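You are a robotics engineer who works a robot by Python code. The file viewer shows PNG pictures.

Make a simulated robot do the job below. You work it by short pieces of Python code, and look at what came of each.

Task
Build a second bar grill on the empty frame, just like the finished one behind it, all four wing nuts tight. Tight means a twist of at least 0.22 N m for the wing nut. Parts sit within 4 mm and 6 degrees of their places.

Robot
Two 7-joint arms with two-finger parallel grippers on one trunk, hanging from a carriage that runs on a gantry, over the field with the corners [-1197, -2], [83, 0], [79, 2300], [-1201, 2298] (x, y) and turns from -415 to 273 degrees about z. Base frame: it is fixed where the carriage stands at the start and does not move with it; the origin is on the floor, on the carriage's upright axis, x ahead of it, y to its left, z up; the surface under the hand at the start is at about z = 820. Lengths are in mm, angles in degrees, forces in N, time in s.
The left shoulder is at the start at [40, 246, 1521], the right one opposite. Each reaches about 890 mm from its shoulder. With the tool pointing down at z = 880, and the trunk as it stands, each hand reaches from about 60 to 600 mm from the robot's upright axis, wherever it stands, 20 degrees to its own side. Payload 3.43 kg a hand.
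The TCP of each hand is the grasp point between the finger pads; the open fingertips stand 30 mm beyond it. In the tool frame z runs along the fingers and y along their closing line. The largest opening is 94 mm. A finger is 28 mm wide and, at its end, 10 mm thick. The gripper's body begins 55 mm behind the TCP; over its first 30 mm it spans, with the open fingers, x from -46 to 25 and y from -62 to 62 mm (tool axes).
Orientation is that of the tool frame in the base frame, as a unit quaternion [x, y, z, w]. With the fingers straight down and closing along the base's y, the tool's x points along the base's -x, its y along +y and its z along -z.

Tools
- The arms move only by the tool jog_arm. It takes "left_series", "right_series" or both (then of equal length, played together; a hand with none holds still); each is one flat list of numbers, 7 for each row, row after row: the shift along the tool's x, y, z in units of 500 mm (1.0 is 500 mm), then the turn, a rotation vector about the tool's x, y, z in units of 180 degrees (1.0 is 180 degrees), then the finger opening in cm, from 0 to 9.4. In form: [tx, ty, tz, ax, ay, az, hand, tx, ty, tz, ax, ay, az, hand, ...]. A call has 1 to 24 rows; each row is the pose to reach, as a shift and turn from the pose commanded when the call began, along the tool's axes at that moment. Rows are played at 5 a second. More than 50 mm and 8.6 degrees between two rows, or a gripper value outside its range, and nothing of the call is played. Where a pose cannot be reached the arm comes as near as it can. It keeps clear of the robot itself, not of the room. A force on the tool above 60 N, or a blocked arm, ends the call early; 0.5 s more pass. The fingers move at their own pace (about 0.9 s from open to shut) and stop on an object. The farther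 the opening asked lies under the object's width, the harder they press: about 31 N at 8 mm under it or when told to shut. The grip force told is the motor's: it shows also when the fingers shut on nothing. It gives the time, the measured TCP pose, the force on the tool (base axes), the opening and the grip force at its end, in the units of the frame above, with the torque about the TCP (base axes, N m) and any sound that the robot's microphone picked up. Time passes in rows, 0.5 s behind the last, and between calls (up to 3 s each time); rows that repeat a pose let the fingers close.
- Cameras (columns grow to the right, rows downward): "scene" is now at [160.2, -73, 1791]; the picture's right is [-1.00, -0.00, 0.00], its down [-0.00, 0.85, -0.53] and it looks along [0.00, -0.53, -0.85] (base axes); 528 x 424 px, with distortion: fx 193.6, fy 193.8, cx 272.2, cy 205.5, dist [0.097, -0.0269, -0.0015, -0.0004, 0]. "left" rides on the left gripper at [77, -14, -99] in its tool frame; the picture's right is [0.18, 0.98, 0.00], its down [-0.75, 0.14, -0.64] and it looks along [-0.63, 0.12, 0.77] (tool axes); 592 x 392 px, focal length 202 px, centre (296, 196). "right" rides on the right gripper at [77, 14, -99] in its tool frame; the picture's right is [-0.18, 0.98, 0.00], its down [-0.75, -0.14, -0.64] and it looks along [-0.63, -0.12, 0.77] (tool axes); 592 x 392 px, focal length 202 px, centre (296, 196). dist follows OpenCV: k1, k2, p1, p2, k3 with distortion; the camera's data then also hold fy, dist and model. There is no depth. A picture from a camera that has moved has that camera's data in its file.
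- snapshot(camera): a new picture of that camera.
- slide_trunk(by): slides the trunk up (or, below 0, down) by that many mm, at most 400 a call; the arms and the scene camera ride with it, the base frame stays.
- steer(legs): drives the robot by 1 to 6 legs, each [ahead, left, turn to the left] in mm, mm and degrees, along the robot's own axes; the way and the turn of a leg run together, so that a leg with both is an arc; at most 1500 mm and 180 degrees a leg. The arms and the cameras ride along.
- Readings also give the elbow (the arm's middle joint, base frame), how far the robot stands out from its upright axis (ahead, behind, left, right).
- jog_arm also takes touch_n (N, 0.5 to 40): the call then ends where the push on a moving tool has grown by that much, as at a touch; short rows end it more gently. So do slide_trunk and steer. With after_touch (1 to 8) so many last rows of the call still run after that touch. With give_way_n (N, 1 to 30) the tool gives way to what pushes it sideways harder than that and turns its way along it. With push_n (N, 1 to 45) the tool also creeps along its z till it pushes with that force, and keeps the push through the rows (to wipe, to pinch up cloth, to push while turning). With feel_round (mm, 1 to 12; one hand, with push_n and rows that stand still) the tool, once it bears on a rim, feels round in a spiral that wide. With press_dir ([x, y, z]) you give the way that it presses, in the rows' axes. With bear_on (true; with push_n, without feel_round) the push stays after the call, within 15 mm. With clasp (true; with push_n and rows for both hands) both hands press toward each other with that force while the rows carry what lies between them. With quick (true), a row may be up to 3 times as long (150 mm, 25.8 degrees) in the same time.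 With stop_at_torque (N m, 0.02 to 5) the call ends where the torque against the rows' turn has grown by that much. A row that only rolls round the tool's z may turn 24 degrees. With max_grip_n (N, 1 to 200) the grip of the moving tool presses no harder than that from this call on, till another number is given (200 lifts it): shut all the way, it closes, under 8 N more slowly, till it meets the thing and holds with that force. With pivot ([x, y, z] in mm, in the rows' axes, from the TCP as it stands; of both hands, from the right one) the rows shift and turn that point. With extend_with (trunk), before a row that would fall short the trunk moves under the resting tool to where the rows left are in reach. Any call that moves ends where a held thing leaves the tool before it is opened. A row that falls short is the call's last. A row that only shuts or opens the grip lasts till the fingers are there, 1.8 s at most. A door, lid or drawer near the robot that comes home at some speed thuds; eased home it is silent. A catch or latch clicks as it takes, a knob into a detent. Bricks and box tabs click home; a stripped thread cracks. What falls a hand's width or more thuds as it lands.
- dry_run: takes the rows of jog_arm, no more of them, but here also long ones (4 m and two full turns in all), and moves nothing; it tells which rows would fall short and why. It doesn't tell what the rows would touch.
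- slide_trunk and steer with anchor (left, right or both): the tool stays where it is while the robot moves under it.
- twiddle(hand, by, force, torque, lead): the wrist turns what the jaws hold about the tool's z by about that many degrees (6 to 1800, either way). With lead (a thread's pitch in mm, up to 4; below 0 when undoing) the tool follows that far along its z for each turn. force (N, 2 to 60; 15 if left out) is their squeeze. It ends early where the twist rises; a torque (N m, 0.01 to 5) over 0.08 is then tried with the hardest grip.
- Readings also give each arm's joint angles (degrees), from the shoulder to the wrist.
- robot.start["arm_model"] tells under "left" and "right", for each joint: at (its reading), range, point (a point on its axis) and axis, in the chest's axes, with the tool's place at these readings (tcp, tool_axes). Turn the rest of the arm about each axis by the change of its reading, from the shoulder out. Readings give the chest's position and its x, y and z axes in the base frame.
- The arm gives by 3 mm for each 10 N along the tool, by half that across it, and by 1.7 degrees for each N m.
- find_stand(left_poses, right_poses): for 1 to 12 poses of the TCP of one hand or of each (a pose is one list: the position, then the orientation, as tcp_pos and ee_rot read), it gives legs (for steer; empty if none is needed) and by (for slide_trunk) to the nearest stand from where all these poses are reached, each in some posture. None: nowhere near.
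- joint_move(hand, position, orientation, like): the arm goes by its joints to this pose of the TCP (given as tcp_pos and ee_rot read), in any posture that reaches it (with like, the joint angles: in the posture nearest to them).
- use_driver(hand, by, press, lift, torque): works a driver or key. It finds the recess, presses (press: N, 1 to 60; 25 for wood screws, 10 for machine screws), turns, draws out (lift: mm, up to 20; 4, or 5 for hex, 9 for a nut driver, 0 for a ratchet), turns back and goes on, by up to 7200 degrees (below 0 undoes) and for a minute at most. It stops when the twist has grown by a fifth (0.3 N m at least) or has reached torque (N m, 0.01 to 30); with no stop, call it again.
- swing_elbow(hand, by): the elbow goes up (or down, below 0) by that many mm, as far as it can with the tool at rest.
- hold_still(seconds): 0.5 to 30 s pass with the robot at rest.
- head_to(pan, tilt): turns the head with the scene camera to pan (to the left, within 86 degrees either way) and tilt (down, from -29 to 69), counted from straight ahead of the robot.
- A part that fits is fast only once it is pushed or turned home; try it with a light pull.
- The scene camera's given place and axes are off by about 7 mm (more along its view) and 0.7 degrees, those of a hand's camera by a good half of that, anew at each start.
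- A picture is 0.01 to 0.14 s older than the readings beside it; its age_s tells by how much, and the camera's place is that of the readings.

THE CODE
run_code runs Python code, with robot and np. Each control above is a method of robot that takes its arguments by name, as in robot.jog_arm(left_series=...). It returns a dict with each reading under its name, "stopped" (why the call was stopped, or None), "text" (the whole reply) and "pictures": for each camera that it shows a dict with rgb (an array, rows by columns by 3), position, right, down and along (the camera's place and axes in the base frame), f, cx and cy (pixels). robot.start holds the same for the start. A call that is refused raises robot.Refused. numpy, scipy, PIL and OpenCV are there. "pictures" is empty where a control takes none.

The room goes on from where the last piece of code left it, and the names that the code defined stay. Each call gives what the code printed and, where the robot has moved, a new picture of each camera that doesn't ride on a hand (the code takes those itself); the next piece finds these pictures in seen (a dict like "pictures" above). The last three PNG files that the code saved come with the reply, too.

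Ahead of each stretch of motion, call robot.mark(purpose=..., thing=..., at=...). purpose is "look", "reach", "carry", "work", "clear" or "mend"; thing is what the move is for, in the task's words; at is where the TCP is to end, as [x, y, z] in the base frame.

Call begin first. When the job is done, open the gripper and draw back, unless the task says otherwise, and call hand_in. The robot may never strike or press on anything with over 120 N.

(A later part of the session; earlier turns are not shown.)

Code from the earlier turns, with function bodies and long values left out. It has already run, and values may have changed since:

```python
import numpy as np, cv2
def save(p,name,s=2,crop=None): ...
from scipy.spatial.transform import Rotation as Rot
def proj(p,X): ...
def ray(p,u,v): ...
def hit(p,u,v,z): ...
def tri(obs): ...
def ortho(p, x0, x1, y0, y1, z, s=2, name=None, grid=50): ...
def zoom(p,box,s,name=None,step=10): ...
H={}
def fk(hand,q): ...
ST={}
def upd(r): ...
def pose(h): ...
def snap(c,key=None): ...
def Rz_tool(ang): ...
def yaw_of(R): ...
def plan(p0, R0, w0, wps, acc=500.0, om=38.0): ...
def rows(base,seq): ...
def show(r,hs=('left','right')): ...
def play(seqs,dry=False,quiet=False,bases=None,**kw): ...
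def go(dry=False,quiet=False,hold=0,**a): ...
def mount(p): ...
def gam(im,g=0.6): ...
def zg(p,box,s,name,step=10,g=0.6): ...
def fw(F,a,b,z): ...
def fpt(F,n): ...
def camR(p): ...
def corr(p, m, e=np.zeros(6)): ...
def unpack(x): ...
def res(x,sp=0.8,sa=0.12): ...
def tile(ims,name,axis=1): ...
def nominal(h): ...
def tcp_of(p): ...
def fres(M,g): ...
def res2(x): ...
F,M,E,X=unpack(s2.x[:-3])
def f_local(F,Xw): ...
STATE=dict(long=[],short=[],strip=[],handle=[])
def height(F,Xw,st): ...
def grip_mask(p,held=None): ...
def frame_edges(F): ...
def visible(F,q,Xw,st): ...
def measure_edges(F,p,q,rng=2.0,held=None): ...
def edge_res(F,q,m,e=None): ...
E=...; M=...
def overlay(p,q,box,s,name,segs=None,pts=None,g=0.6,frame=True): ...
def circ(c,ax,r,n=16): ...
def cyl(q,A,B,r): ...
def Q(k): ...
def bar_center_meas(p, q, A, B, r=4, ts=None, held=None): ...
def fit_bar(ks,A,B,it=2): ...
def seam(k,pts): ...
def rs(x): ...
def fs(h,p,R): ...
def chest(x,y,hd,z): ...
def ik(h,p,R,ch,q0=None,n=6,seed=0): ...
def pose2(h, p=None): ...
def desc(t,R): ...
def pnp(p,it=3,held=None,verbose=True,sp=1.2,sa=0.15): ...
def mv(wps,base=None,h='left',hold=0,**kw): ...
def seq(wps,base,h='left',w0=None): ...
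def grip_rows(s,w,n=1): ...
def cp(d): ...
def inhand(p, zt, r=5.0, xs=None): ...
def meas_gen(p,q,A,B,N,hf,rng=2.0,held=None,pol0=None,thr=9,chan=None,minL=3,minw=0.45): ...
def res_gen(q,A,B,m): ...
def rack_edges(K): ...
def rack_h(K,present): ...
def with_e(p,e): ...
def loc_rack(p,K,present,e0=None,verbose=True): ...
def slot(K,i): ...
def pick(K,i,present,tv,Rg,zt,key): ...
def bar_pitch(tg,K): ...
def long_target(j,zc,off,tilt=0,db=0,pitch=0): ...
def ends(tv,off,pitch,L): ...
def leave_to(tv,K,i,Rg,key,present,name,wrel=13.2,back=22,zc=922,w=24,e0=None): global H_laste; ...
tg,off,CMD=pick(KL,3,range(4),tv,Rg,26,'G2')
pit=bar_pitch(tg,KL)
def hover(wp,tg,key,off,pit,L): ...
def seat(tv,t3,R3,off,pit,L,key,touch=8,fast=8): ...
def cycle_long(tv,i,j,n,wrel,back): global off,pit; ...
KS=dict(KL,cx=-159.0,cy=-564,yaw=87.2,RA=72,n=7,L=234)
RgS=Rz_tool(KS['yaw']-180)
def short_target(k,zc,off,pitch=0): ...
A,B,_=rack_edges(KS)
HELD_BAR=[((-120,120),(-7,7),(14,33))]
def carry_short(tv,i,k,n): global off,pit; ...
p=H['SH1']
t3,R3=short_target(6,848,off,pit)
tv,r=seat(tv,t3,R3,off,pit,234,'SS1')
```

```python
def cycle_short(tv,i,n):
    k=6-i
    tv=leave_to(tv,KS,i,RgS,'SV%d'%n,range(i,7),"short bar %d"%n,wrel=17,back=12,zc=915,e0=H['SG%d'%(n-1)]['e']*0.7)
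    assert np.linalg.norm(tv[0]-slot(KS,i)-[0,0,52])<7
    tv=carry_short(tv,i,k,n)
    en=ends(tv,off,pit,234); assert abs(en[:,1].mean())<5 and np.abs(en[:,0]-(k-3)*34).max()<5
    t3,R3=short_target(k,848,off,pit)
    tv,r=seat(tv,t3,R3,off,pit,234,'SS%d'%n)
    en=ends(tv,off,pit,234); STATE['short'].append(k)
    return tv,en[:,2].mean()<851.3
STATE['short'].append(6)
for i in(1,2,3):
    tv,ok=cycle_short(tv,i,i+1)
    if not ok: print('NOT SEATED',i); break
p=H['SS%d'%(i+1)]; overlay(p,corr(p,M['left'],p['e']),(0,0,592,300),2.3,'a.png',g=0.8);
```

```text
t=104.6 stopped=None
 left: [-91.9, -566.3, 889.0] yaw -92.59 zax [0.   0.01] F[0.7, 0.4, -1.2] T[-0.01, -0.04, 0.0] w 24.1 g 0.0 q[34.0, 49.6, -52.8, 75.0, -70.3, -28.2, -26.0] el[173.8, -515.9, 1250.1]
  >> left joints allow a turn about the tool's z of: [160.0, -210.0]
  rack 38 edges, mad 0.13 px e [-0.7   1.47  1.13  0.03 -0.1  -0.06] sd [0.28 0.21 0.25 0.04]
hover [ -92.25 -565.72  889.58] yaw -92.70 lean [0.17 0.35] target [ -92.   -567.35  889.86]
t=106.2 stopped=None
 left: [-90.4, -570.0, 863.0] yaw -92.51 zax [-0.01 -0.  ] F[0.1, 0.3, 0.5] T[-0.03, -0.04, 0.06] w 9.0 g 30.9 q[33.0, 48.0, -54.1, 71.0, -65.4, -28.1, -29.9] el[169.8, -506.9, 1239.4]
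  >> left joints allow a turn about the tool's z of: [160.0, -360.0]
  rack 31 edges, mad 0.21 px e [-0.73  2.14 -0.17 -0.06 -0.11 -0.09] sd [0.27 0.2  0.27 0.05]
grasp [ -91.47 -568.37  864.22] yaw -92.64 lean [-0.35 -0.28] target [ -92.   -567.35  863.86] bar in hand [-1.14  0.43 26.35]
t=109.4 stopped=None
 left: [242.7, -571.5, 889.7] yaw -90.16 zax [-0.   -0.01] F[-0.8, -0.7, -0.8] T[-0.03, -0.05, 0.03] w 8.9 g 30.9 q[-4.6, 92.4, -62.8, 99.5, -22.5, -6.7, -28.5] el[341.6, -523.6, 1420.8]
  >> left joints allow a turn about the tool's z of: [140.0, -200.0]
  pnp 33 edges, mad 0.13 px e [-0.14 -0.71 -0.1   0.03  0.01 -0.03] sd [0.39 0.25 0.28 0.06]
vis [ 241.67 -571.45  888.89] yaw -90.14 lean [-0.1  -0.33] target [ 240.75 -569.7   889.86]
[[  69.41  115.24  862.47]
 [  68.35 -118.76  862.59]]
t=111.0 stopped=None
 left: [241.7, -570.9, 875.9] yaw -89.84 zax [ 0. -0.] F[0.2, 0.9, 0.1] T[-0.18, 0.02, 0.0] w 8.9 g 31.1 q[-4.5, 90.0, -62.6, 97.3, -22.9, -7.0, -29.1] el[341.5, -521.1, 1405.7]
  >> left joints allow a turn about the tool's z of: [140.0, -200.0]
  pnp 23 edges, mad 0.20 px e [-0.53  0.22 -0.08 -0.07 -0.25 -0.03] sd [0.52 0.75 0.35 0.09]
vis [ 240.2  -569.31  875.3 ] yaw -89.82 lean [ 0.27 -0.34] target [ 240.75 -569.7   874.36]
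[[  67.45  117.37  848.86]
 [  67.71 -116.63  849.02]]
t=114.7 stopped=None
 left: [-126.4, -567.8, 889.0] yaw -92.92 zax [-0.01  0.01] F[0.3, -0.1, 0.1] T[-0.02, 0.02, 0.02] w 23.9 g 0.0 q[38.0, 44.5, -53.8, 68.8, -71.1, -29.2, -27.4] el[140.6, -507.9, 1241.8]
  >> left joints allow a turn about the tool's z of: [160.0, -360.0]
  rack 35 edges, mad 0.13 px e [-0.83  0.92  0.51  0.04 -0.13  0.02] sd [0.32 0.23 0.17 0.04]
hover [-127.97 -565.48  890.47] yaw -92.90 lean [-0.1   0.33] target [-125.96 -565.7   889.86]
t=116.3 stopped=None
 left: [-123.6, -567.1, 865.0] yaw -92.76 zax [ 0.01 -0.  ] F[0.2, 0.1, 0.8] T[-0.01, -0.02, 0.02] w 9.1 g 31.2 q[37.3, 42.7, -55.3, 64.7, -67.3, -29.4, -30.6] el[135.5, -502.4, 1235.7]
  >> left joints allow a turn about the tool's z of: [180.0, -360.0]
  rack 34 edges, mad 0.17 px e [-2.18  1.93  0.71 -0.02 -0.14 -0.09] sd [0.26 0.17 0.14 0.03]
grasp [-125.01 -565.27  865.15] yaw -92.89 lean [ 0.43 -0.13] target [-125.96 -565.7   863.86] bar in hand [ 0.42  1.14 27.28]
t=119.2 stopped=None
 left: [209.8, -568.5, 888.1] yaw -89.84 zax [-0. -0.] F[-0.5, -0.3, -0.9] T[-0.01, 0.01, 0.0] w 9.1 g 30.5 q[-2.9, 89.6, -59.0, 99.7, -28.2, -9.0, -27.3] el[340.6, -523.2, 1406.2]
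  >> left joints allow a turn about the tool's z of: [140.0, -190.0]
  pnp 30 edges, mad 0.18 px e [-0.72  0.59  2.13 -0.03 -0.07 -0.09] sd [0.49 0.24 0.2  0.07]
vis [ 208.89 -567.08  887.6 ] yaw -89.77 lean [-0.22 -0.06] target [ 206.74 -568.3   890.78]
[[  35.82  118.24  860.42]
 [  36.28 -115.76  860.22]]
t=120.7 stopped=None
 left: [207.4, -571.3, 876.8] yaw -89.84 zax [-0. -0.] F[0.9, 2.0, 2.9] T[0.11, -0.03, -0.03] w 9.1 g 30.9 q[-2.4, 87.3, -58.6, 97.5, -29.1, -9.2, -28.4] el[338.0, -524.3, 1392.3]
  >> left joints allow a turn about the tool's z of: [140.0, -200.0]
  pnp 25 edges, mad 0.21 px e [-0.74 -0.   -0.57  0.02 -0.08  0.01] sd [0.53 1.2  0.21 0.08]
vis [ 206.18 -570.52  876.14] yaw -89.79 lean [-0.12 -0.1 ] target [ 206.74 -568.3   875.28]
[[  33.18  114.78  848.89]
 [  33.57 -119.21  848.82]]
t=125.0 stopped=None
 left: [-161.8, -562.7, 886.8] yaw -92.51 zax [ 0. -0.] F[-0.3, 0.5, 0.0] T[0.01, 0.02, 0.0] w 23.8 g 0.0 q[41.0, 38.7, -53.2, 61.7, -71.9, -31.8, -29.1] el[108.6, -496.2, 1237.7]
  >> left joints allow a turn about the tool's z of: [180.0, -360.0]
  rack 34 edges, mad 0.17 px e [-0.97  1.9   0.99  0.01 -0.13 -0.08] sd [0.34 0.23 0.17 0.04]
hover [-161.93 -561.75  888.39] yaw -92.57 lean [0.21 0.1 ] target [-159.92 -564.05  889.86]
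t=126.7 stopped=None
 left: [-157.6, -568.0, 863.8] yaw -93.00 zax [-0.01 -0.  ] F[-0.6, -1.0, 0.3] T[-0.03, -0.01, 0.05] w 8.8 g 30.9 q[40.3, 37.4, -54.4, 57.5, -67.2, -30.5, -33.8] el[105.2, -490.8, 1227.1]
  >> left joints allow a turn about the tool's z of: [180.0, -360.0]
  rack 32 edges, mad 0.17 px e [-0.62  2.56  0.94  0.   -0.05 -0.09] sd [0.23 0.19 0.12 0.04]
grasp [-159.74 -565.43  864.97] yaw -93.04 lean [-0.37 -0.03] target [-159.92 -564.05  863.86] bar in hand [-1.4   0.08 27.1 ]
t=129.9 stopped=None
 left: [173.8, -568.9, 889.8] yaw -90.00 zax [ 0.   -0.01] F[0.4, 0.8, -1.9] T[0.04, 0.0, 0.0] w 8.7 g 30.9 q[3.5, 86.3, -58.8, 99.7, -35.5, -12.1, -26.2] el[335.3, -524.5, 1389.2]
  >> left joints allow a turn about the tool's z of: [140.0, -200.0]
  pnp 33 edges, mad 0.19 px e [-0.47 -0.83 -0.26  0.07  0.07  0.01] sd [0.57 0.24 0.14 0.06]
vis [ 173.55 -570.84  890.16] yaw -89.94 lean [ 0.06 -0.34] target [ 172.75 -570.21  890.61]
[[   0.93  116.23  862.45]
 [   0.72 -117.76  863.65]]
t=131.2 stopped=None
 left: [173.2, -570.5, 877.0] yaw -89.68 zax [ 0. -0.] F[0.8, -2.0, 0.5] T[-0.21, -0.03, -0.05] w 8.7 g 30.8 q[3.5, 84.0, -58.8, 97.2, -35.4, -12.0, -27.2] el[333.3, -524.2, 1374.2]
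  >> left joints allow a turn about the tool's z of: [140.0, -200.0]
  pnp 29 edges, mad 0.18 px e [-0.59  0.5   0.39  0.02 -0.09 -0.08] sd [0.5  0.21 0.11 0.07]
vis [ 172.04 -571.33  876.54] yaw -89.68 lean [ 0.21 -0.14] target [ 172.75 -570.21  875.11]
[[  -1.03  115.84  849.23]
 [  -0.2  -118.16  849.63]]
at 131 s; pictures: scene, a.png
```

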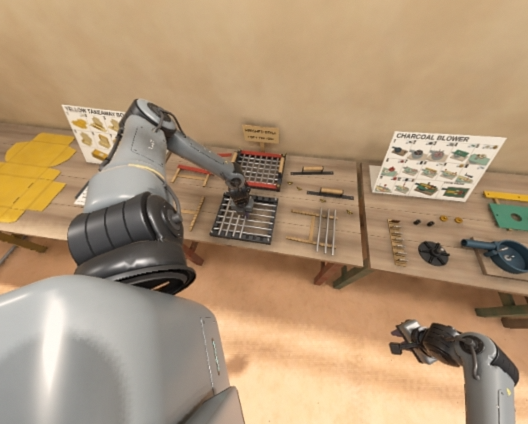

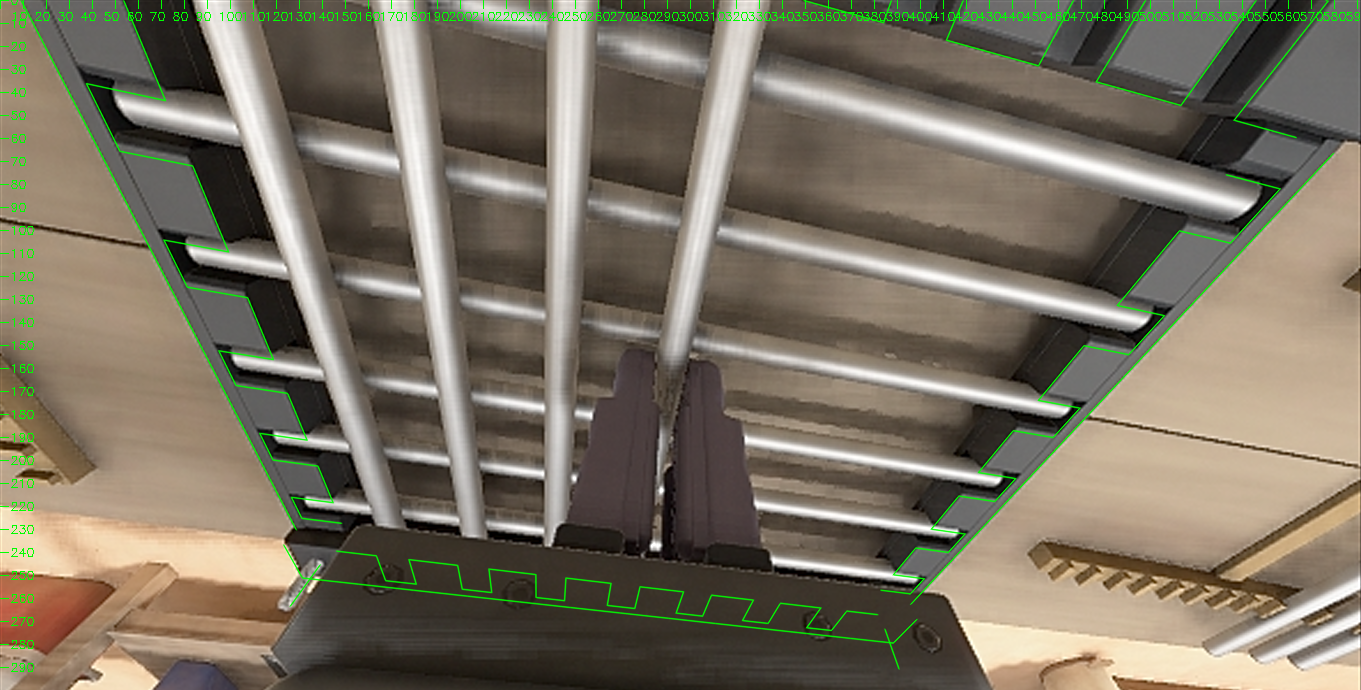

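```python
def carry_short(tv,i,k,n):
    global off,pit
    tg,off,CMD=pick(KS,i,range(i,7),tv,RgS,25.2,'SG%d'%n); pit=bar_pitch(tg,KS)
    assert 8<ST['left_gripper_width']<10.5 and abs(off[0])<3
    t,R=short_target(k,864,off,pit)
    robot.mark(purpose="carry", thing="short bar %d"%n, at=list(map(float,t-[0,0,14])))
    wp=[dict(p=[tg[0][0],tg[0][1],924],v=130,b=22),dict(p=[t[0],t[1],924],R=R,v=220,b=20),dict(p=t,v=80)]
    return hover(wp,tg,'SH%d'%n,off,pit,234)
for i in(4,5,6):
    tv,ok=cycle_short(tv,i,i+1)
    if not ok: print('NOT SEATED',i); break
p=H['SS%d'%(i+1)]; overlay(p,corr(p,M['left'],p['e']),(0,0,592,300),2.3,'a.png',g=0.8);
```

```text
t=134.9 stopped=None
 left: [-190.9, -561.6, 888.0] yaw -93.08 zax [-0.01  0.01] F[-0.1, 0.0, 0.2] T[0.01, 0.01, 0.0] w 24.1 g 0.1 q[45.6, 34.2, -56.7, 54.5, -70.7, -30.1, -30.9] el[71.7, -489.4, 1242.9]
  >> left joints allow a turn about the tool's z of: [180.0, -360.0]
  rack 31 edges, mad 0.13 px e [-2.58  1.72  1.03 -0.02 -0.01  0.09] sd [0.27 0.23 0.19 0.04]
hover [-193.5  -559.03  889.51] yaw -92.97 lean [-0.2   0.47] target [-193.88 -562.4   889.86]
t=136.6 stopped=None
 left: [-192.5, -564.6, 863.4] yaw -92.75 zax [-0. -0.] F[0.2, 0.6, -0.2] T[-0.02, 0.01, -0.06] w 9.2 g 31.4 q[45.4, 31.7, -58.4, 48.6, -66.1, -29.3, -35.0] el[65.8, -480.8, 1233.9]
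  >> left joints allow a turn about the tool's z of: [180.0, -360.0]
  rack 31 edges, mad 0.11 px e [-0.73  0.93  0.86  0.05 -0.06 -0.03] sd [0.24 0.19 0.15 0.03]
grasp [-193.67 -562.8   863.54] yaw -92.77 lean [-0.05 -0.25] target [-193.88 -562.4   863.06] bar in hand [-0.5   0.21 25.67]
t=139.8 stopped=None
 left: [140.0, -570.1, 890.0] yaw -89.51 zax [ 0.   -0.01] F[-0.5, -0.6, -1.3] T[-0.01, -0.01, 0.0] w 9.1 g 31.0 q[9.2, 82.8, -59.0, 99.0, -41.3, -14.4, -24.6] el[327.8, -523.3, 1370.9]
  >> left joints allow a turn about the tool's z of: [140.0, -200.0]
  pnp 28 edges, mad 0.23 px e [-0.4  -0.02  0.12  0.18 -0.07  0.3 ] sd [0.6  0.3  0.21 0.1 ]
vis [ 139.47 -570.52  889.94] yaw -89.38 lean [ 0.18 -0.25] target [ 138.75 -569.3   889.68]
[[ -34.24  115.77  864.25]
 [ -32.17 -118.22  864.27]]
t=141.5 stopped=stopped in row 6 (left hand): the force on the tool changed by as much as was asked; the commanded pose now lies on the row's line, as far along as the tool got
 left: [139.7, -567.3, 879.9] yaw -90.16 zax [ 0. -0.] F[0.9, 0.0, 1.0] T[0.19, 0.04, -0.03] w 9.1 g 31.2 q[9.2, 81.2, -59.1, 97.2, -41.2, -14.1, -26.0] el[328.4, -526.0, 1359.1]
  >> left joints allow a turn about the tool's z of: [140.0, -200.0] | stopped in row 6 (left hand): the force on the tool changed by as much as was asked; the commanded pose now lies on the row's line, as far along as the tool got
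  pnp 24 edges, mad 0.22 px e [-0.18  0.36 -0.13  0.07 -0.1   0.04] sd [0.62 0.29 0.19 0.08]
vis [ 138.18 -568.17  879.62] yaw -89.98 lean [0.17 0.21] target [ 138.75 -569.3   873.68]
[[ -34.29  118.33  854.89]
 [ -34.68 -115.66  853.  ]]
NOT SEATED 4
at 142 s; pictures: scene, a.png
```

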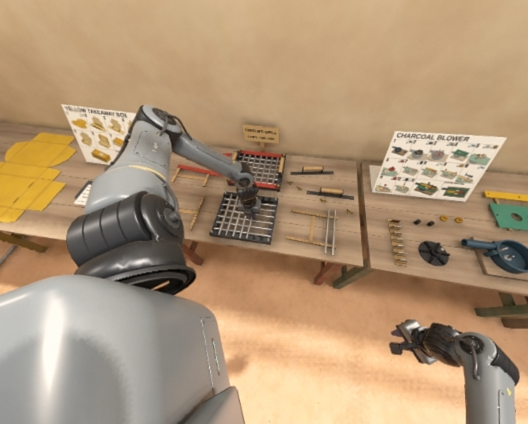

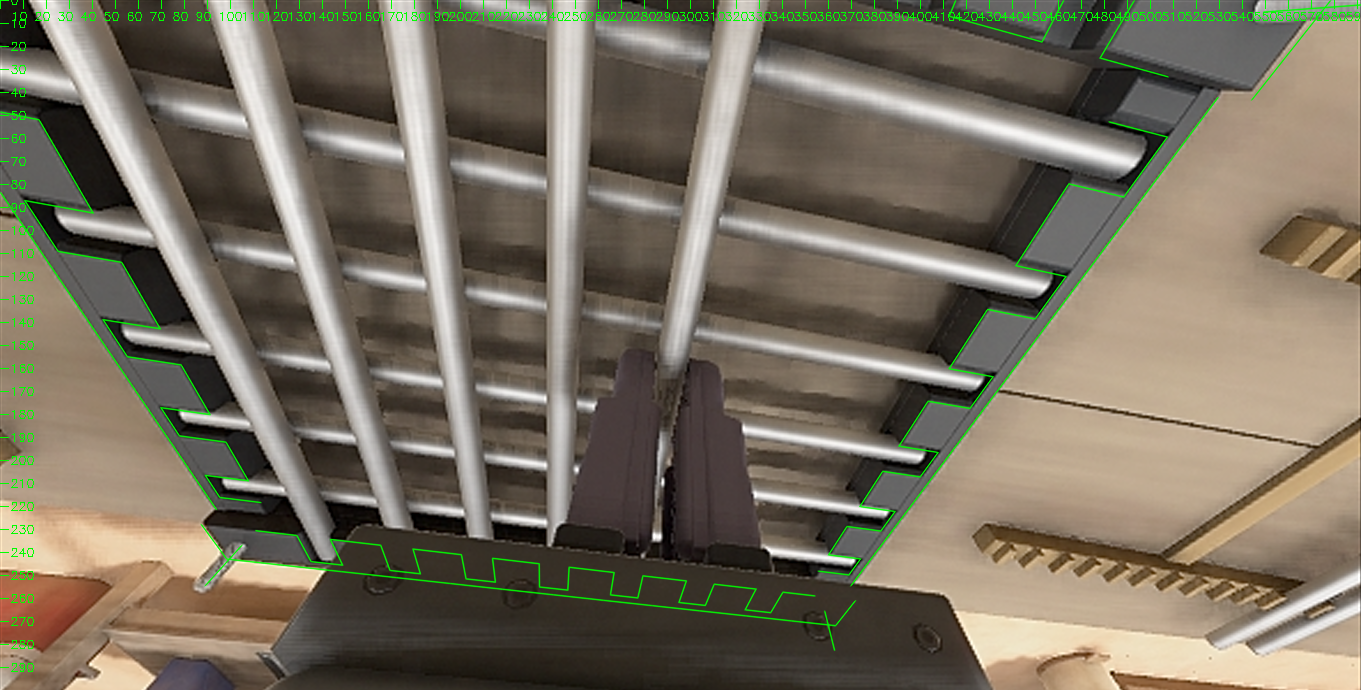

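```python
t3,R3=short_target(2,848,off,pit); t3=t3+[0,-0.7,0]
robot.mark(purpose="carry", thing="short bar 5", at=list(map(float,t3)))
s=seq([dict(p=[t3[0],t3[1],tv[0][2]+0.3],R=R3,v=10),dict(p=t3,v=12)],tv)
r=play({'left':s},bases={'left':tv},touch_n=10)
p=snap('left','SS5b'); p['held']=HELD_BAR; p['st']=cp(STATE)
tv=pnp(p); print('vis',desc(*tv),'target',t3); print(ends(tv,off,pit,234))
overlay(p,corr(p,M['left'],p['e']),(0,0,592,300),2.3,'a.png',g=0.8);
```

```text
t=142.7 stopped=None
 left: [139.2, -570.0, 874.9] yaw -90.00 zax [-0.01 -0.02] F[-0.5, 1.1, 1.8] T[-0.3, 0.0, 0.0] w 9.2 g 30.9 q[8.6, 80.8, -59.5, 96.8, -39.4, -15.2, -26.5] el[324.6, -524.8, 1357.9]
  >> left joints allow a turn about the tool's z of: [140.0, -200.0]
  pnp 25 edges, mad 0.21 px e [-0.64 -0.48 -0.3   0.05 -0.14  0.06] sd [0.71 0.28 0.19 0.1 ]
vis [ 138.41 -571.21  874.73] yaw -89.94 lean [-0.16 -0.98] target [ 138.75 -570.    873.68]
[[ -34.29  114.75  847.55]
 [ -34.53 -119.23  850.55]]
at 143 s; pictures: scene, a.png
```

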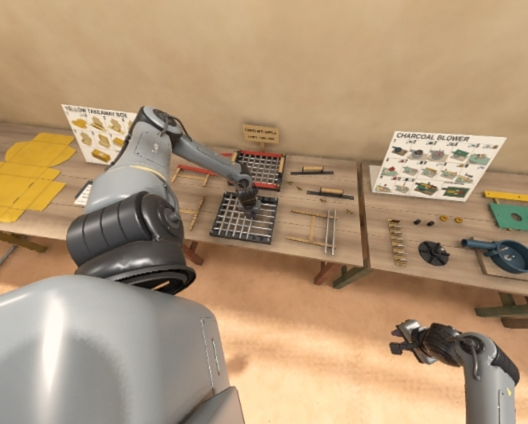

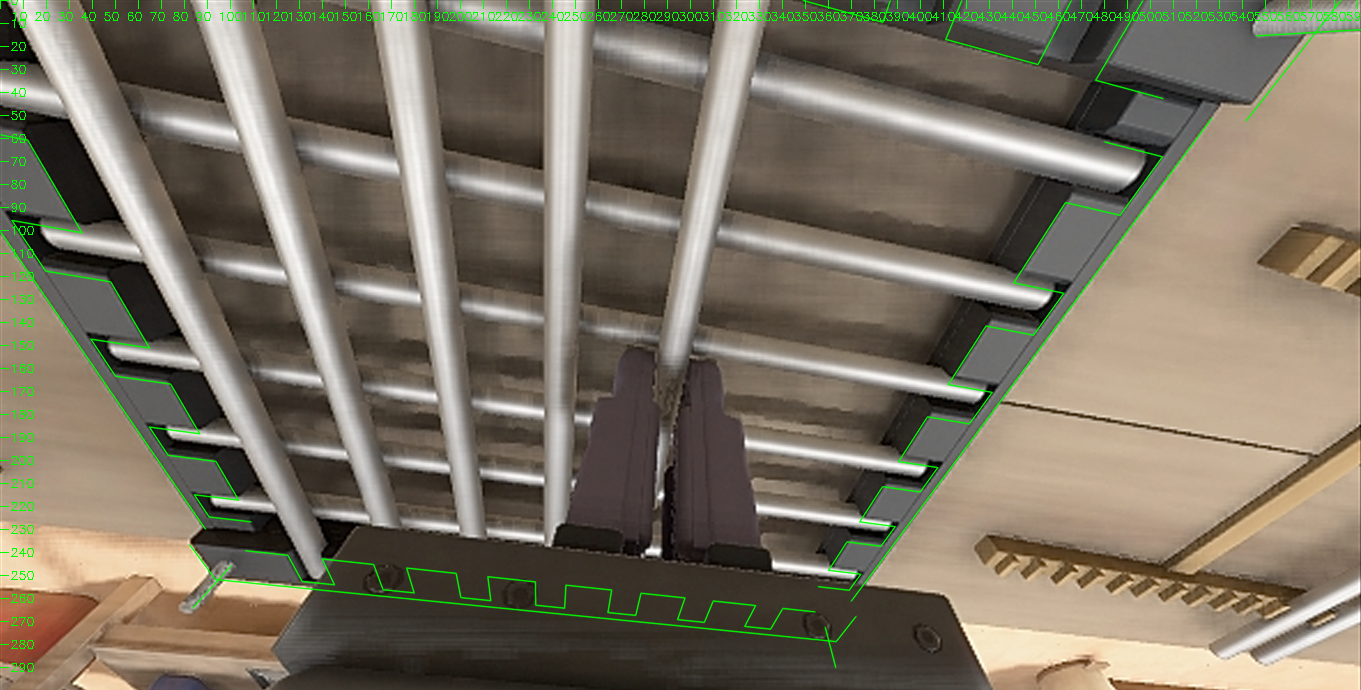

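```python
def short_target(k,zc,off,pitch=0):
    c=fw(F,(k-3)*34.,-0.4,zc); R=Rz_tool(F['yaw']-90)*Rot.from_euler('y',pitch,degrees=True); return c-R.apply(off),R
for i in(5,6):
    tv,ok=cycle_short(tv,i,i+1)
    if not ok: print('NOT SEATED',i); break
p=H['SH%d'%(i+1)]; overlay(p,corr(p,M['left'],p['e']),(0,0,592,300),2.3,'a.png',g=0.8);
```

```text
t=146.2 stopped=None
 left: [-226.5, -557.5, 892.0] yaw -93.16 zax [0.   0.01] F[0.5, -1.2, 0.5] T[0.0, -0.01, -0.02] w 23.8 g 0.0 q[50.5, 28.5, -59.7, 45.8, -70.1, -28.9, -32.7] el[33.9, -478.7, 1251.6]
  >> left joints allow a turn about the tool's z of: [190.0, -360.0]
  rack 28 edges, mad 0.11 px e [-0.09  2.24 -0.37  0.04 -0.01 -0.02] sd [0.27 0.27 0.27 0.04]
hover [-227.07 -556.21  892.56] yaw -93.28 lean [-0.01  0.32] target [-227.84 -560.75  889.86]
t=148.2 stopped=None
 left: [-228.1, -563.7, 861.6] yaw -92.51 zax [-0. -0.] F[0.0, -0.1, -1.1] T[-0.02, 0.03, -0.05] w 9.0 g 31.4 q[50.8, 24.3, -61.7, 35.6, -64.2, -26.8, -38.5] el[14.1, -460.7, 1241.5]
  >> left joints allow a turn about the tool's z of: [190.0, -360.0]
  rack 26 edges, mad 0.14 px e [-0.56  1.22  1.09  0.06 -0.08 -0.03] sd [0.25 0.2  0.19 0.04]
grasp [-229.06 -561.58  861.59] yaw -92.52 lean [ 0.   -0.15] target [-227.84 -560.75  863.06] bar in hand [-0.94 -1.18 23.73]
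t=151.5 stopped=None
 left: [106.8, -572.0, 885.2] yaw -90.16 zax [-0. -0.] F[0.1, -0.5, -1.3] T[0.05, 0.0, -0.01] w 9.0 g 30.9 q[10.1, 77.6, -54.1, 96.3, -47.0, -16.6, -25.4] el[316.0, -524.7, 1344.8]
  >> left joints allow a turn about the tool's z of: [150.0, -200.0]
  pnp 22 edges, mad 0.23 px e [-1.23  1.47 -0.1   0.11  0.06  0.02] sd [0.6  0.38 0.34 0.08]
vis [ 105.48 -568.75  885.1 ] yaw -90.03 lean [-0.36 -0.07] target [ 104.75 -570.25  887.73]
[[ -67.11  118.13  861.51]
 [ -67.71 -115.87  861.21]]
t=152.7 stopped=None
 left: [106.7, -572.5, 873.8] yaw -89.68 zax [ 0. -0.] F[0.2, 3.9, 2.4] T[-0.1, 0.04, -0.07] w 9.0 g 31.4 q[10.4, 75.7, -54.4, 93.8, -47.2, -16.8, -26.3] el[310.8, -520.3, 1333.0]
  >> left joints allow a turn about the tool's z of: [150.0, -230.0]
  pnp 20 edges, mad 0.20 px e [0.16 0.96 0.17 0.05 0.02 0.01] sd [0.53 0.36 0.36 0.08]
vis [ 105.24 -570.83  873.54] yaw -89.67 lean [ 0.13 -0.  ] target [ 104.75 -570.25  871.73]
[[ -67.91  116.08  850.1 ]
 [ -67.02 -117.92  849.51]]
t=156.7 stopped=None
 left: [-259.3, -561.6, 889.3] yaw -92.51 zax [0.01 0.01] F[0.5, 1.3, -0.6] T[-0.03, 0.01, 0.03] w 22.9 g 0.0 q[55.7, 19.2, -60.3, 27.8, -66.7, -28.0, -40.5] el[-19.6, -451.8, 1261.7]
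  >> left joints allow a turn about the tool's z of: [190.0, -360.0]
  rack 28 edges, mad 0.17 px e [-0.63  0.8   1.75  0.08 -0.02 -0.05] sd [0.25 0.29 0.36 0.05]
hover [-261.29 -560.04  889.4 ] yaw -92.57 lean [0.33 0.23] target [-261.8  -559.11  889.86]
t=158.4 stopped=None
 left: [-261.3, -561.5, 860.7] yaw -93.08 zax [-0.   -0.01] F[0.1, 0.3, 0.5] T[-0.02, -0.02, 0.03] w 8.7 g 30.9 q[56.5, 13.1, -60.7, 14.1, -60.0, -25.1, -49.7] el[-46.5, -424.3, 1263.5]
  >> left joints allow a turn about the tool's z of: [180.0, -360.0]
  rack 27 edges, mad 0.15 px e [ 0.46  1.67  1.68  0.06 -0.03  0.03] sd [0.2  0.21 0.26 0.05]
grasp [-262.61 -559.96  862.34] yaw -93.08 lean [-0.13 -0.34] target [-261.8  -559.11  863.06] bar in hand [-1.04 -0.81 24.48]
t=161.7 stopped=None
 left: [74.3, -572.9, 888.3] yaw -90.00 zax [ 0.   -0.01] F[-0.8, 0.9, -1.3] T[0.01, -0.01, 0.02] w 8.6 g 31.2 q[27.3, 75.0, -69.6, 94.9, -49.5, -16.9, -21.4] el[288.9, -533.4, 1338.9]
  >> left joints allow a turn about the tool's z of: [150.0, -200.0]
  pnp 16 edges, mad 0.29 px e [-0.38  1.24 -0.62  0.08  0.1   0.17] sd [0.58 0.9  0.6  0.15]
vis [  71.87 -570.15  887.46] yaw -90.01 lean [ 0.08 -0.22] target [  70.75 -570.34  888.48]
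[[-100.58  116.85  863.23]
 [-101.11 -117.15  862.73]]
t=162.9 stopped=None
 left: [71.5, -571.8, 873.7] yaw -89.84 zax [-0.   -0.01] F[-0.4, 0.8, 1.9] T[0.24, -0.01, -0.01] w 8.6 g 31.2 q[26.7, 73.2, -69.9, 92.4, -48.0, -16.9, -22.4] el[285.2, -531.8, 1325.9]
  >> left joints allow a turn about the tool's z of: [150.0, -200.0]
  pnp 13 edges, mad 0.15 px e [ 0.35 -0.54  0.51  0.05 -0.01  0.02] sd [0.45 1.13 0.72 0.13]
vis [  70.73 -572.7   875.15] yaw -89.79 lean [-0.02 -0.35] target [  70.75 -570.34  872.48]
[[-102.24  114.24  850.67]
 [-101.84 -119.76  850.67]]
at 163 s; pictures: scene, a.png
```

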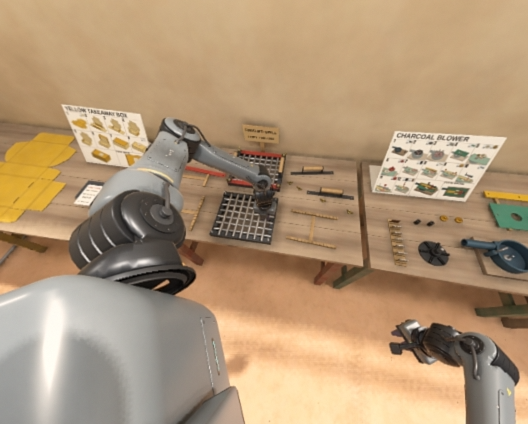

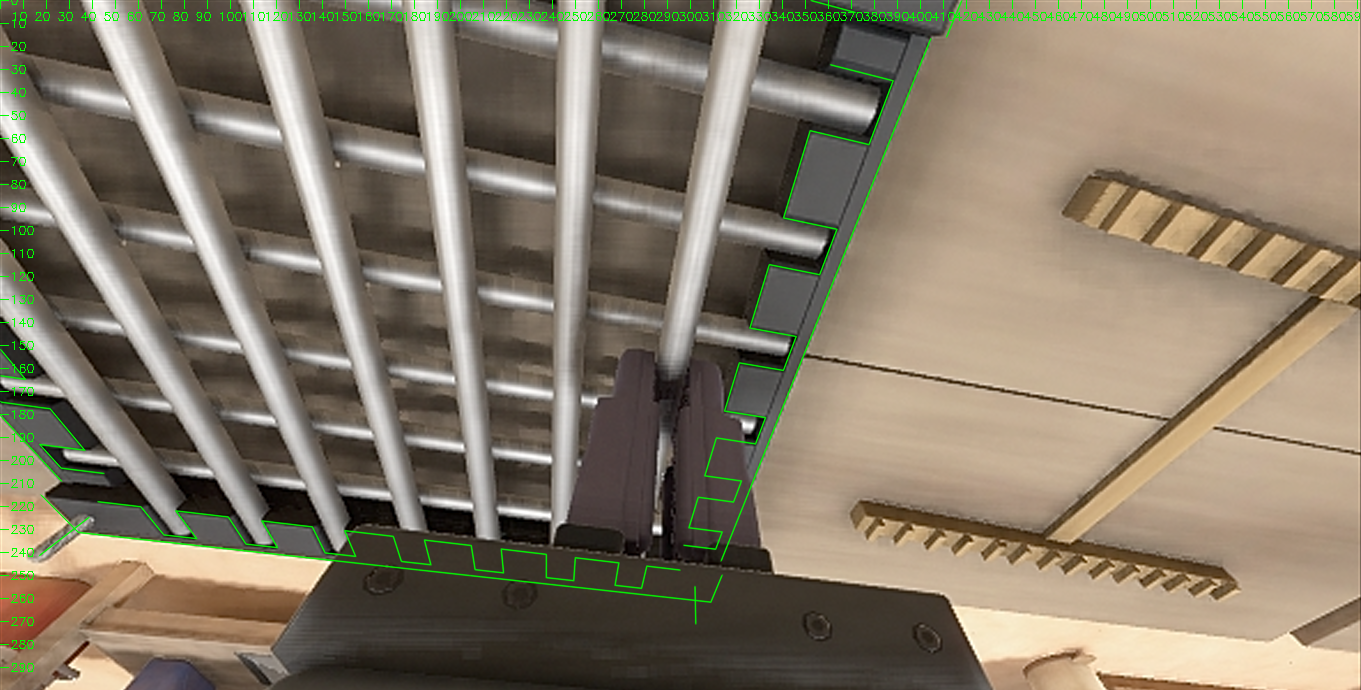

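```python
def leanR(az,th):
    # tool x toward 'az' (degrees in the base), fingers leaning toward az by th
    return Rz_tool(az)*Rot.from_euler('y',th,degrees=True)
print(leanR(-78,50).apply([0,0,1]),leanR(-78,50).apply([1,0,0]))
ch=chest(76,1,-147.85,1131); q=[-10,110,-85,80,10,30,-70]
Rd=leanR(-78,50); tip=np.array([513.6,-978.5,820]); pd=tip-Rd.apply([-14,0,30])
for nm,p,R in [('mid',[330,-690,960],Rz_tool(-135)),('hovN',[450,-820,940],Rz_tool(174)),('gN',[450,-820,862],Rz_tool(174)),('plF',[123,-681,884],Rz_tool(180)),('plFh',[123,-681,930],Rz_tool(180)),('drag',pd,Rd),('gF',[430,-850,850],Rz_tool(170)),('plN',[123,-457,884],Rz_tool(180))]:
    print(nm,np.round(p),ik('left',p,R,ch,q,3))
```

```text
[ 0.16 -0.75 -0.64] [ 0.13 -0.63  0.77]
mid [ 330 -690  960] (np.float64(0.0), array([ 26., 133., -62.,  98., -56.,  34., -91.]), array([ 381., -412., 1329.]))
hovN [ 450 -820  940] (np.float64(0.0), array([-20., 117., -83.,  49.,  32.,  63., -96.]), array([ 301., -522., 1247.]))
gN [ 450 -820  862] (np.float64(0.0), array([ -26.,  111.,  -73.,   50.,   19.,   58., -106.]), array([ 306., -532., 1211.]))
plF [ 123 -681  884] (np.float64(0.0), array([  -2.,  121.,  -29.,  106.,  -53.,   22., -106.]), array([ 304., -498., 1293.]))
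plFh [ 123 -681  930] (np.float64(0.0), array([   2.,  125.,  -28.,  106.,  -56.,   27., -107.]), array([ 307., -481., 1316.]))
drag [ 511. -965.  850.] (np.float64(0.0), array([ -2.,  94., -75.,  34.,   6.,  13., -21.]), array([ 348., -521., 1122.]))
gF [ 430 -850  850] (np.float64(0.0), array([ -38.,  106.,  -56.,   40.,   10.,   63., -114.]), array([ 302., -541., 1176.]))
plN [ 123 -457  884] (np.float64(21.3), array([ 63., 107., -64., 144., -84.,   9., -83.]), array([ 400., -478., 1177.]))
at 163 s; pictures: none, as the robot has not moved
```

```python
robot.mark(purpose="reach", thing="near red strip", at=[450,-820,862])
up=tv[0]+[0,0,14]
wp=[dict(p=up,w=17,v=90,b=10),dict(p=[up[0],up[1],925],v=150,b=25),dict(p=[300,-660,970],R=Rz_tool(-135),w=44,v=200)]
s=[(tv[0],tv[1],17)]+seq(wp,tv,w0=17)
r=play({'left':s},bases={'left':tv})
p=snap('left','M1'); p['st']=cp(STATE); tv=pnp(p); print(desc(*tv))
overlay(p,corr(p,M['left'],p['e']),(0,0,592,330),2.3,'a.png',g=0.8)
sc=snap('scene'); zoom(sc,(190,170,310,260),9,'b.png');
```

```text
t=166.5 stopped=None
 left: [300.6, -658.2, 967.7] yaw -134.82 zax [-0.  0.] F[0.3, -0.1, -0.1] T[0.0, -0.01, 0.02] w 46.9 g 0.0 q[14.8, 102.3, -78.1, 91.9, -26.8, 10.3, -79.2] el[355.9, -515.1, 1480.8]
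  >> left joints allow a turn about the tool's z of: [100.0, -260.0]
  pnp 30 edges, mad 0.18 px e [ 0.53  0.54 -0.26  0.01 -0.07 -0.01] sd [0.66 0.34 0.49 0.07]
[ 300.15 -657.59  967.48] yaw -134.88 lean [-0.03  0.23]
at 167 s; pictures: scene, a.png, b.png
```

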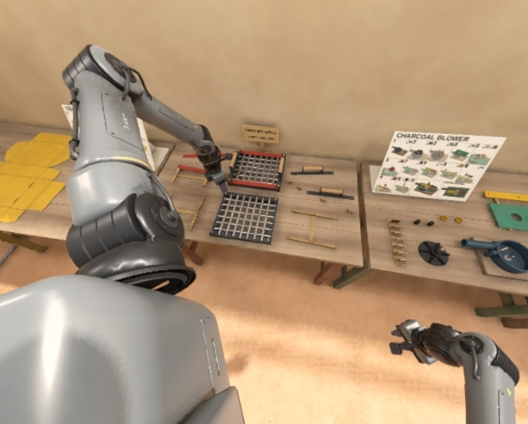

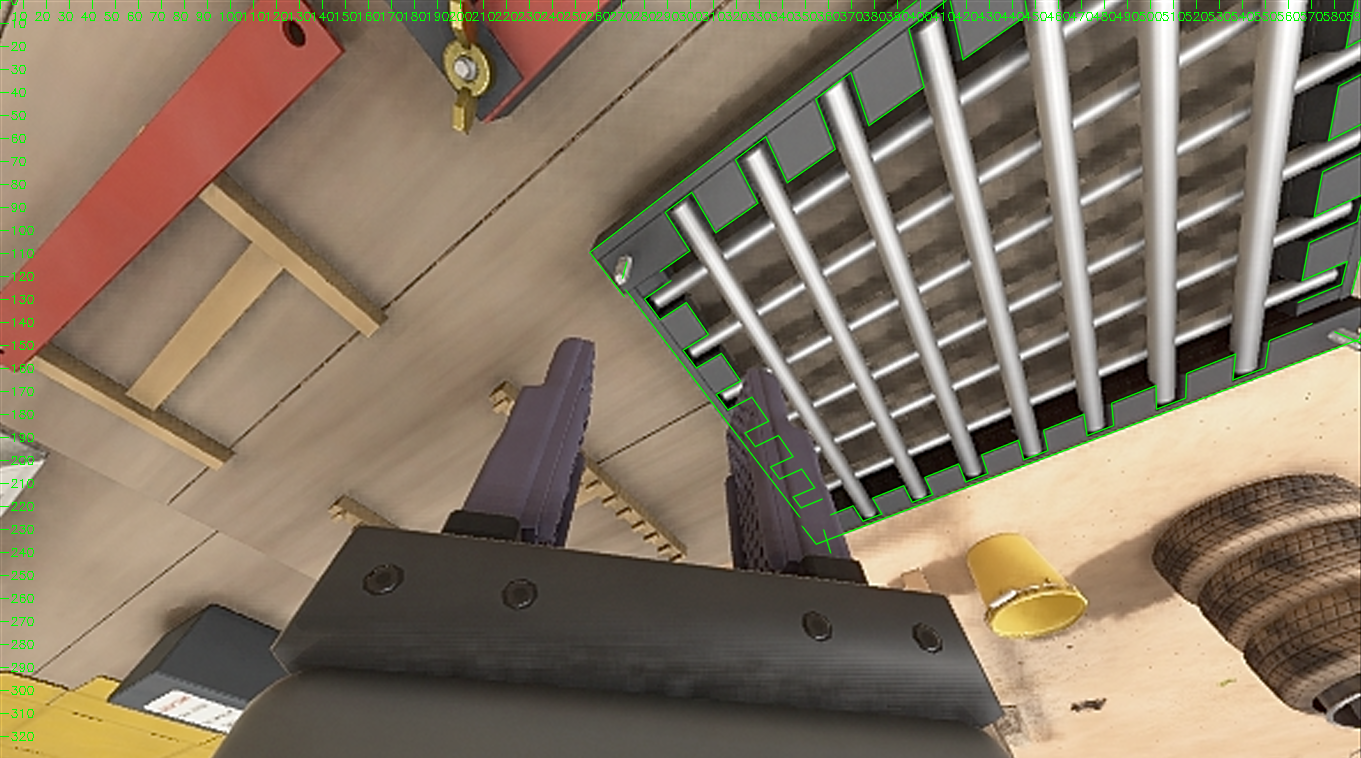

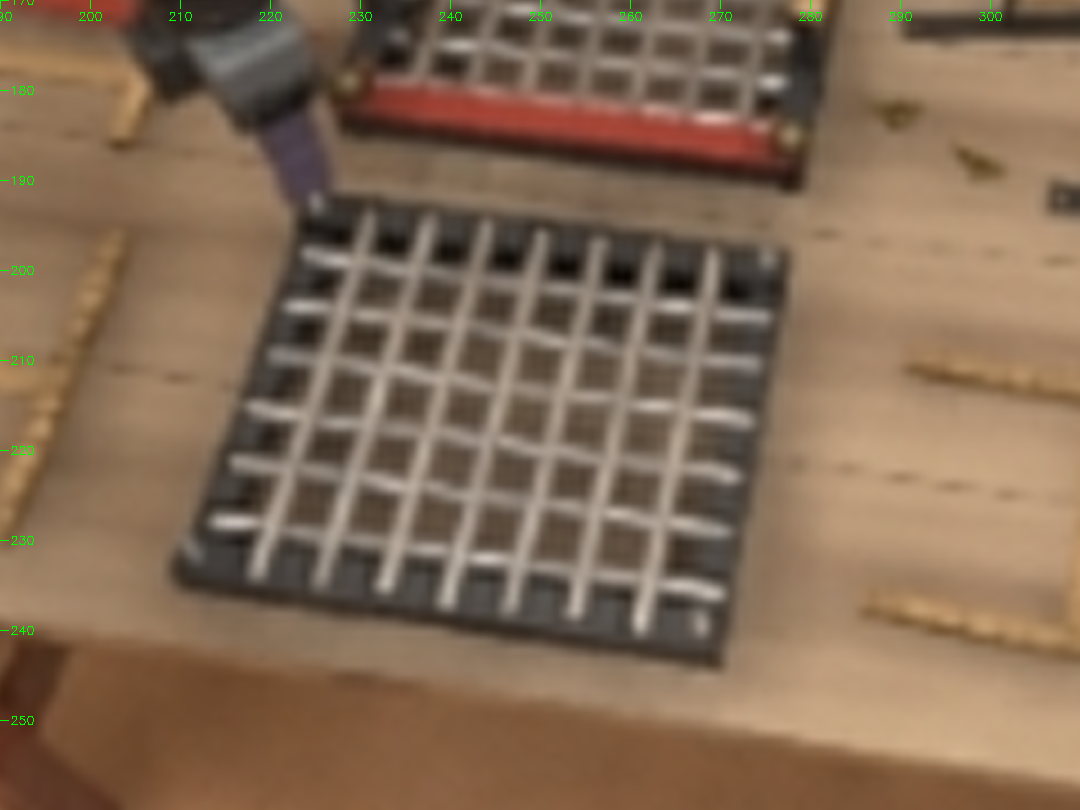

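```python
E['M1']=H['M1']['e']; q=Q('M1')
sg=sum([cyl(q,fw(F,(k-3)*34,-117,849.3),fw(F,(k-3)*34,117,849.3),5) for k in range(7)],[])
overlay(H['M1'],q,(280,0,592,240),4.2,'a.png',sg,frame=False,g=0.8)
ortho(q,280,470,-860,-700,835.2,6,'b.png',10)
tile([ortho(q,275,345,-810,-740,872,9,None,10),ortho(q,280,340,-710,-650,874,9,None,10)],'c.png');
```

```text
at 167 s; pictures: a.png, b.png, c.png
```

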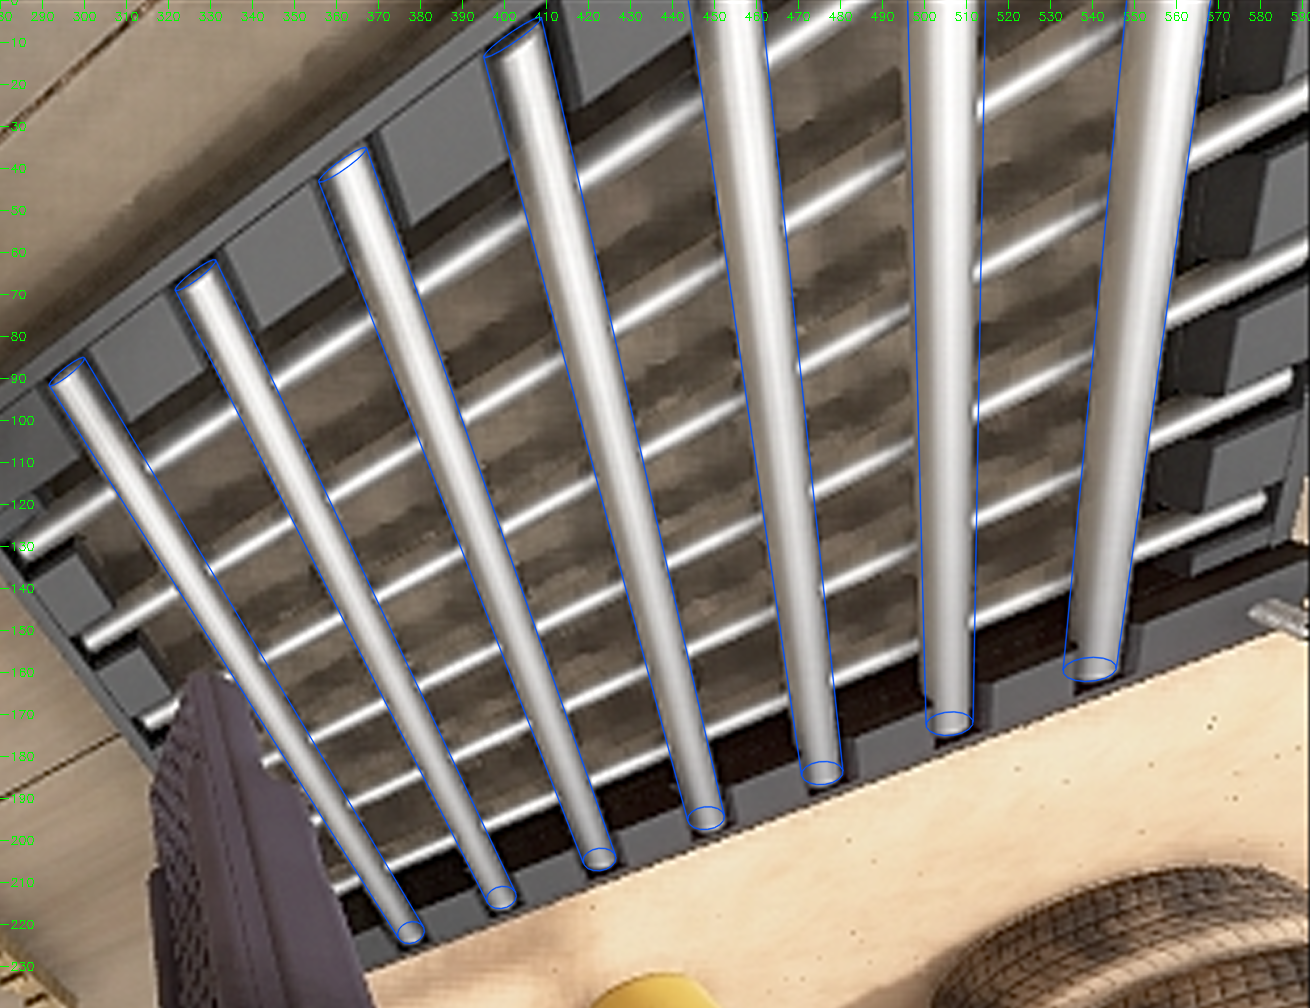

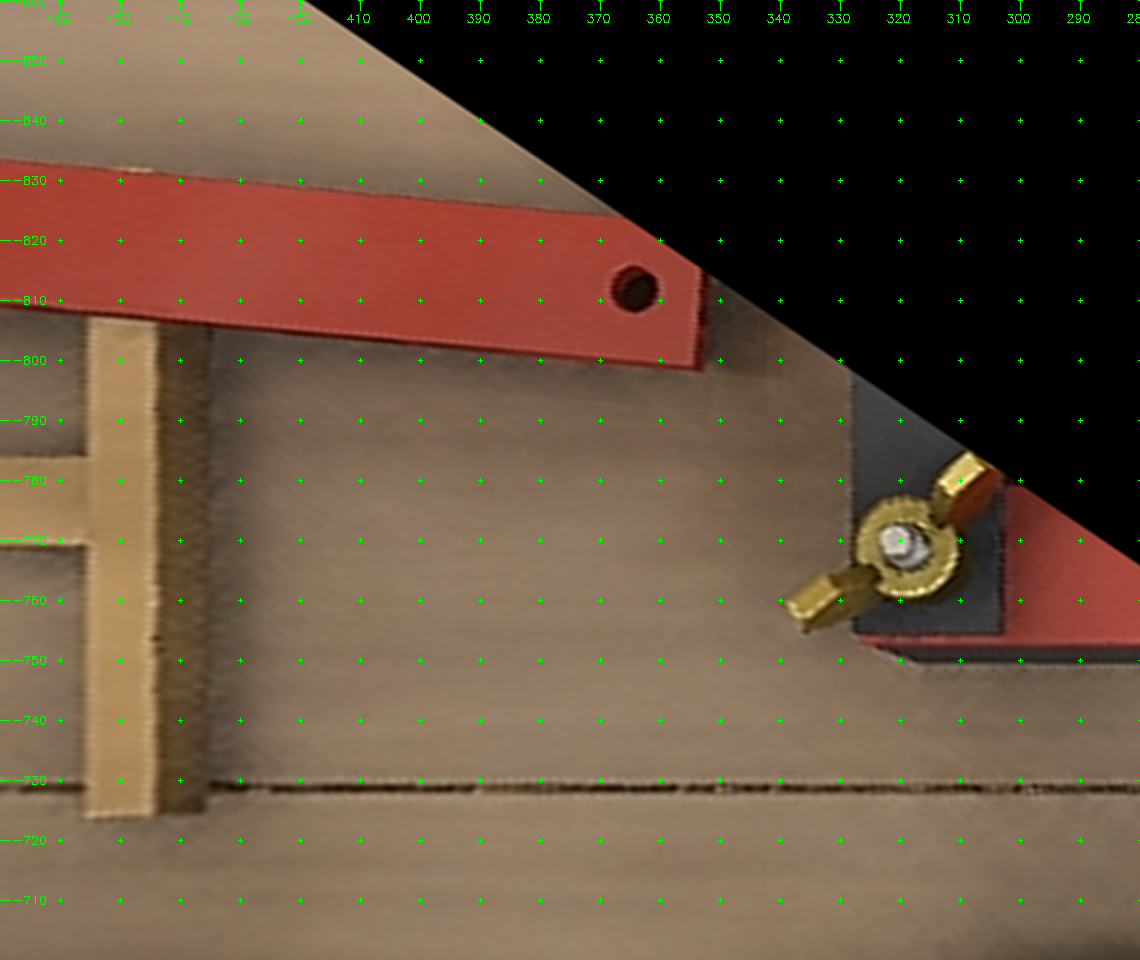

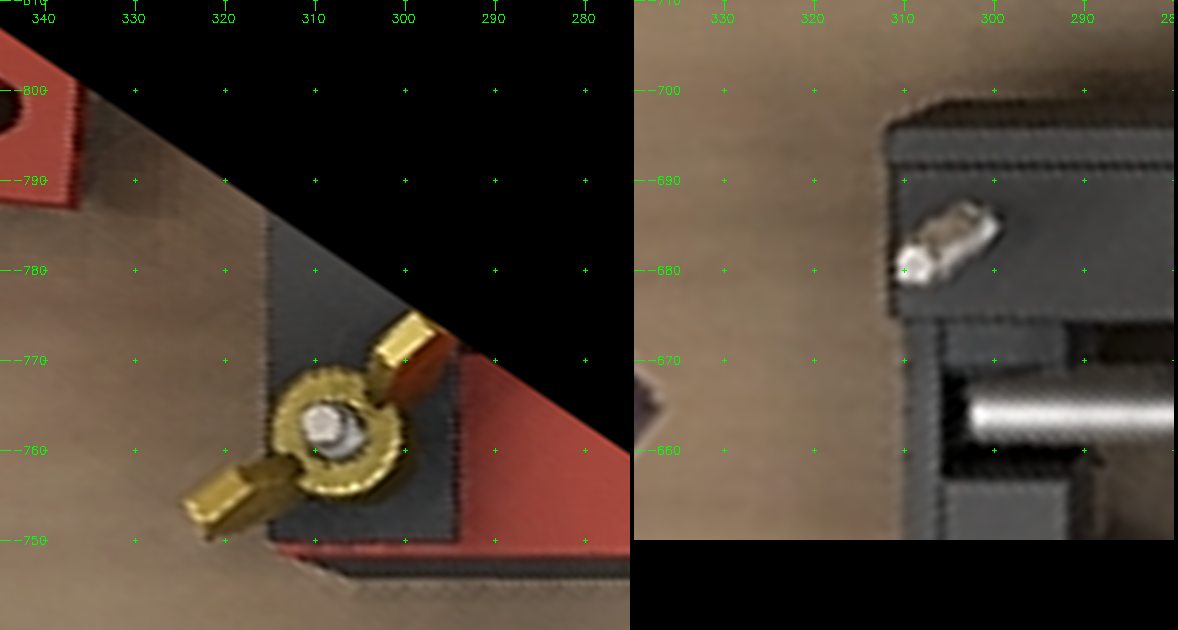

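```python
r=upd(robot.slide_trunk(by=-300,anchor='left')); show(r); print(r['chest position'],r['trunk travel left (down, up)'])
p=snap('left','M2'); p['st']=cp(STATE); tv=pnp(p); print(desc(*tv))
uN=np.array([np.cos(np.radians(-5.4)),np.sin(np.radians(-5.4)),0]); gN=np.array([364.3,-811.8,862.2])+85*uN; RN=Rz_tool(180-5.4)
t=fw(F,-50,-112,884.5)
mv([dict(p=gN+[0,0,50],R=RN),dict(p=gN),dict(p=gN+[0,0,70]),dict(p=t+[0,0,50],R=Rz_tool(180)),dict(p=t)],base=tv,dry=True);
```

```text
t=171.7 stopped=None
 left: [300.4, -657.8, 968.0] yaw -134.72 zax [-0.  0.] F[-0.5, -0.1, 0.4] T[-0.03, 0.0, 0.01] w 44.1 g 0.1 q[19.7, 140.6, -62.3, 108.9, -44.5, 34.7, -79.9] el[357.0, -392.7, 1370.5]
 right: [-462.0, -185.0, 592.2] yaw 32.05 zax [-0.  0.] F[-0.4, -0.1, 0.1] T[0.0, 0.01, -0.01] w 23.6 g 0.1 q[58.2, 10.1, -78.8, 41.8, -68.4, -24.0, 113.9] el[-351.1, 58.9, 960.4]
[74.7, -0.7, 1136.3] [-288.0, 493.0]
  pnp 30 edges, mad 0.17 px e [ 0.57  0.48 -0.15  0.02 -0.07 -0.01] sd [0.66 0.34 0.48 0.07]
[ 299.97 -657.24  967.89] yaw -134.84 lean [-0.02  0.22]
every row is in reach
at 172 s; pictures: scene
```

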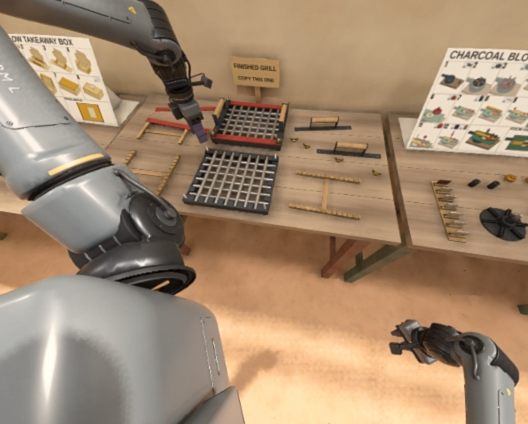

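```python
r=mv([dict(p=gN+[0,0,75],R=RN,v=200,b=25),dict(p=gN+[0,0,32],v=100)],base=tv)
p=snap('left','N1'); print(desc(*tcp_of(p))); E['N1']=np.zeros(6)
save(p,'a.png'); ortho(Q('N1'),340,680,-1060,-700,835.2,3,'b.png',20);
```

```text
t=174.4 stopped=None
 left: [449.0, -820.9, 896.2] yaw 174.50 zax [-0.   -0.01] F[0.1, 0.5, -0.2] T[0.0, 0.0, -0.01] w 44.1 g 0.0 q[-10.3, 112.2, -66.9, 51.3, -21.4, 58.9, -137.6] el[320.5, -519.8, 1233.6]
  >> left joints allow a turn about the tool's z of: [110.0, -350.0]
[ 447.27 -820.26  894.85] yaw 174.40 lean [-0.15 -0.32]
at 174 s; pictures: scene, a.png, b.png
```

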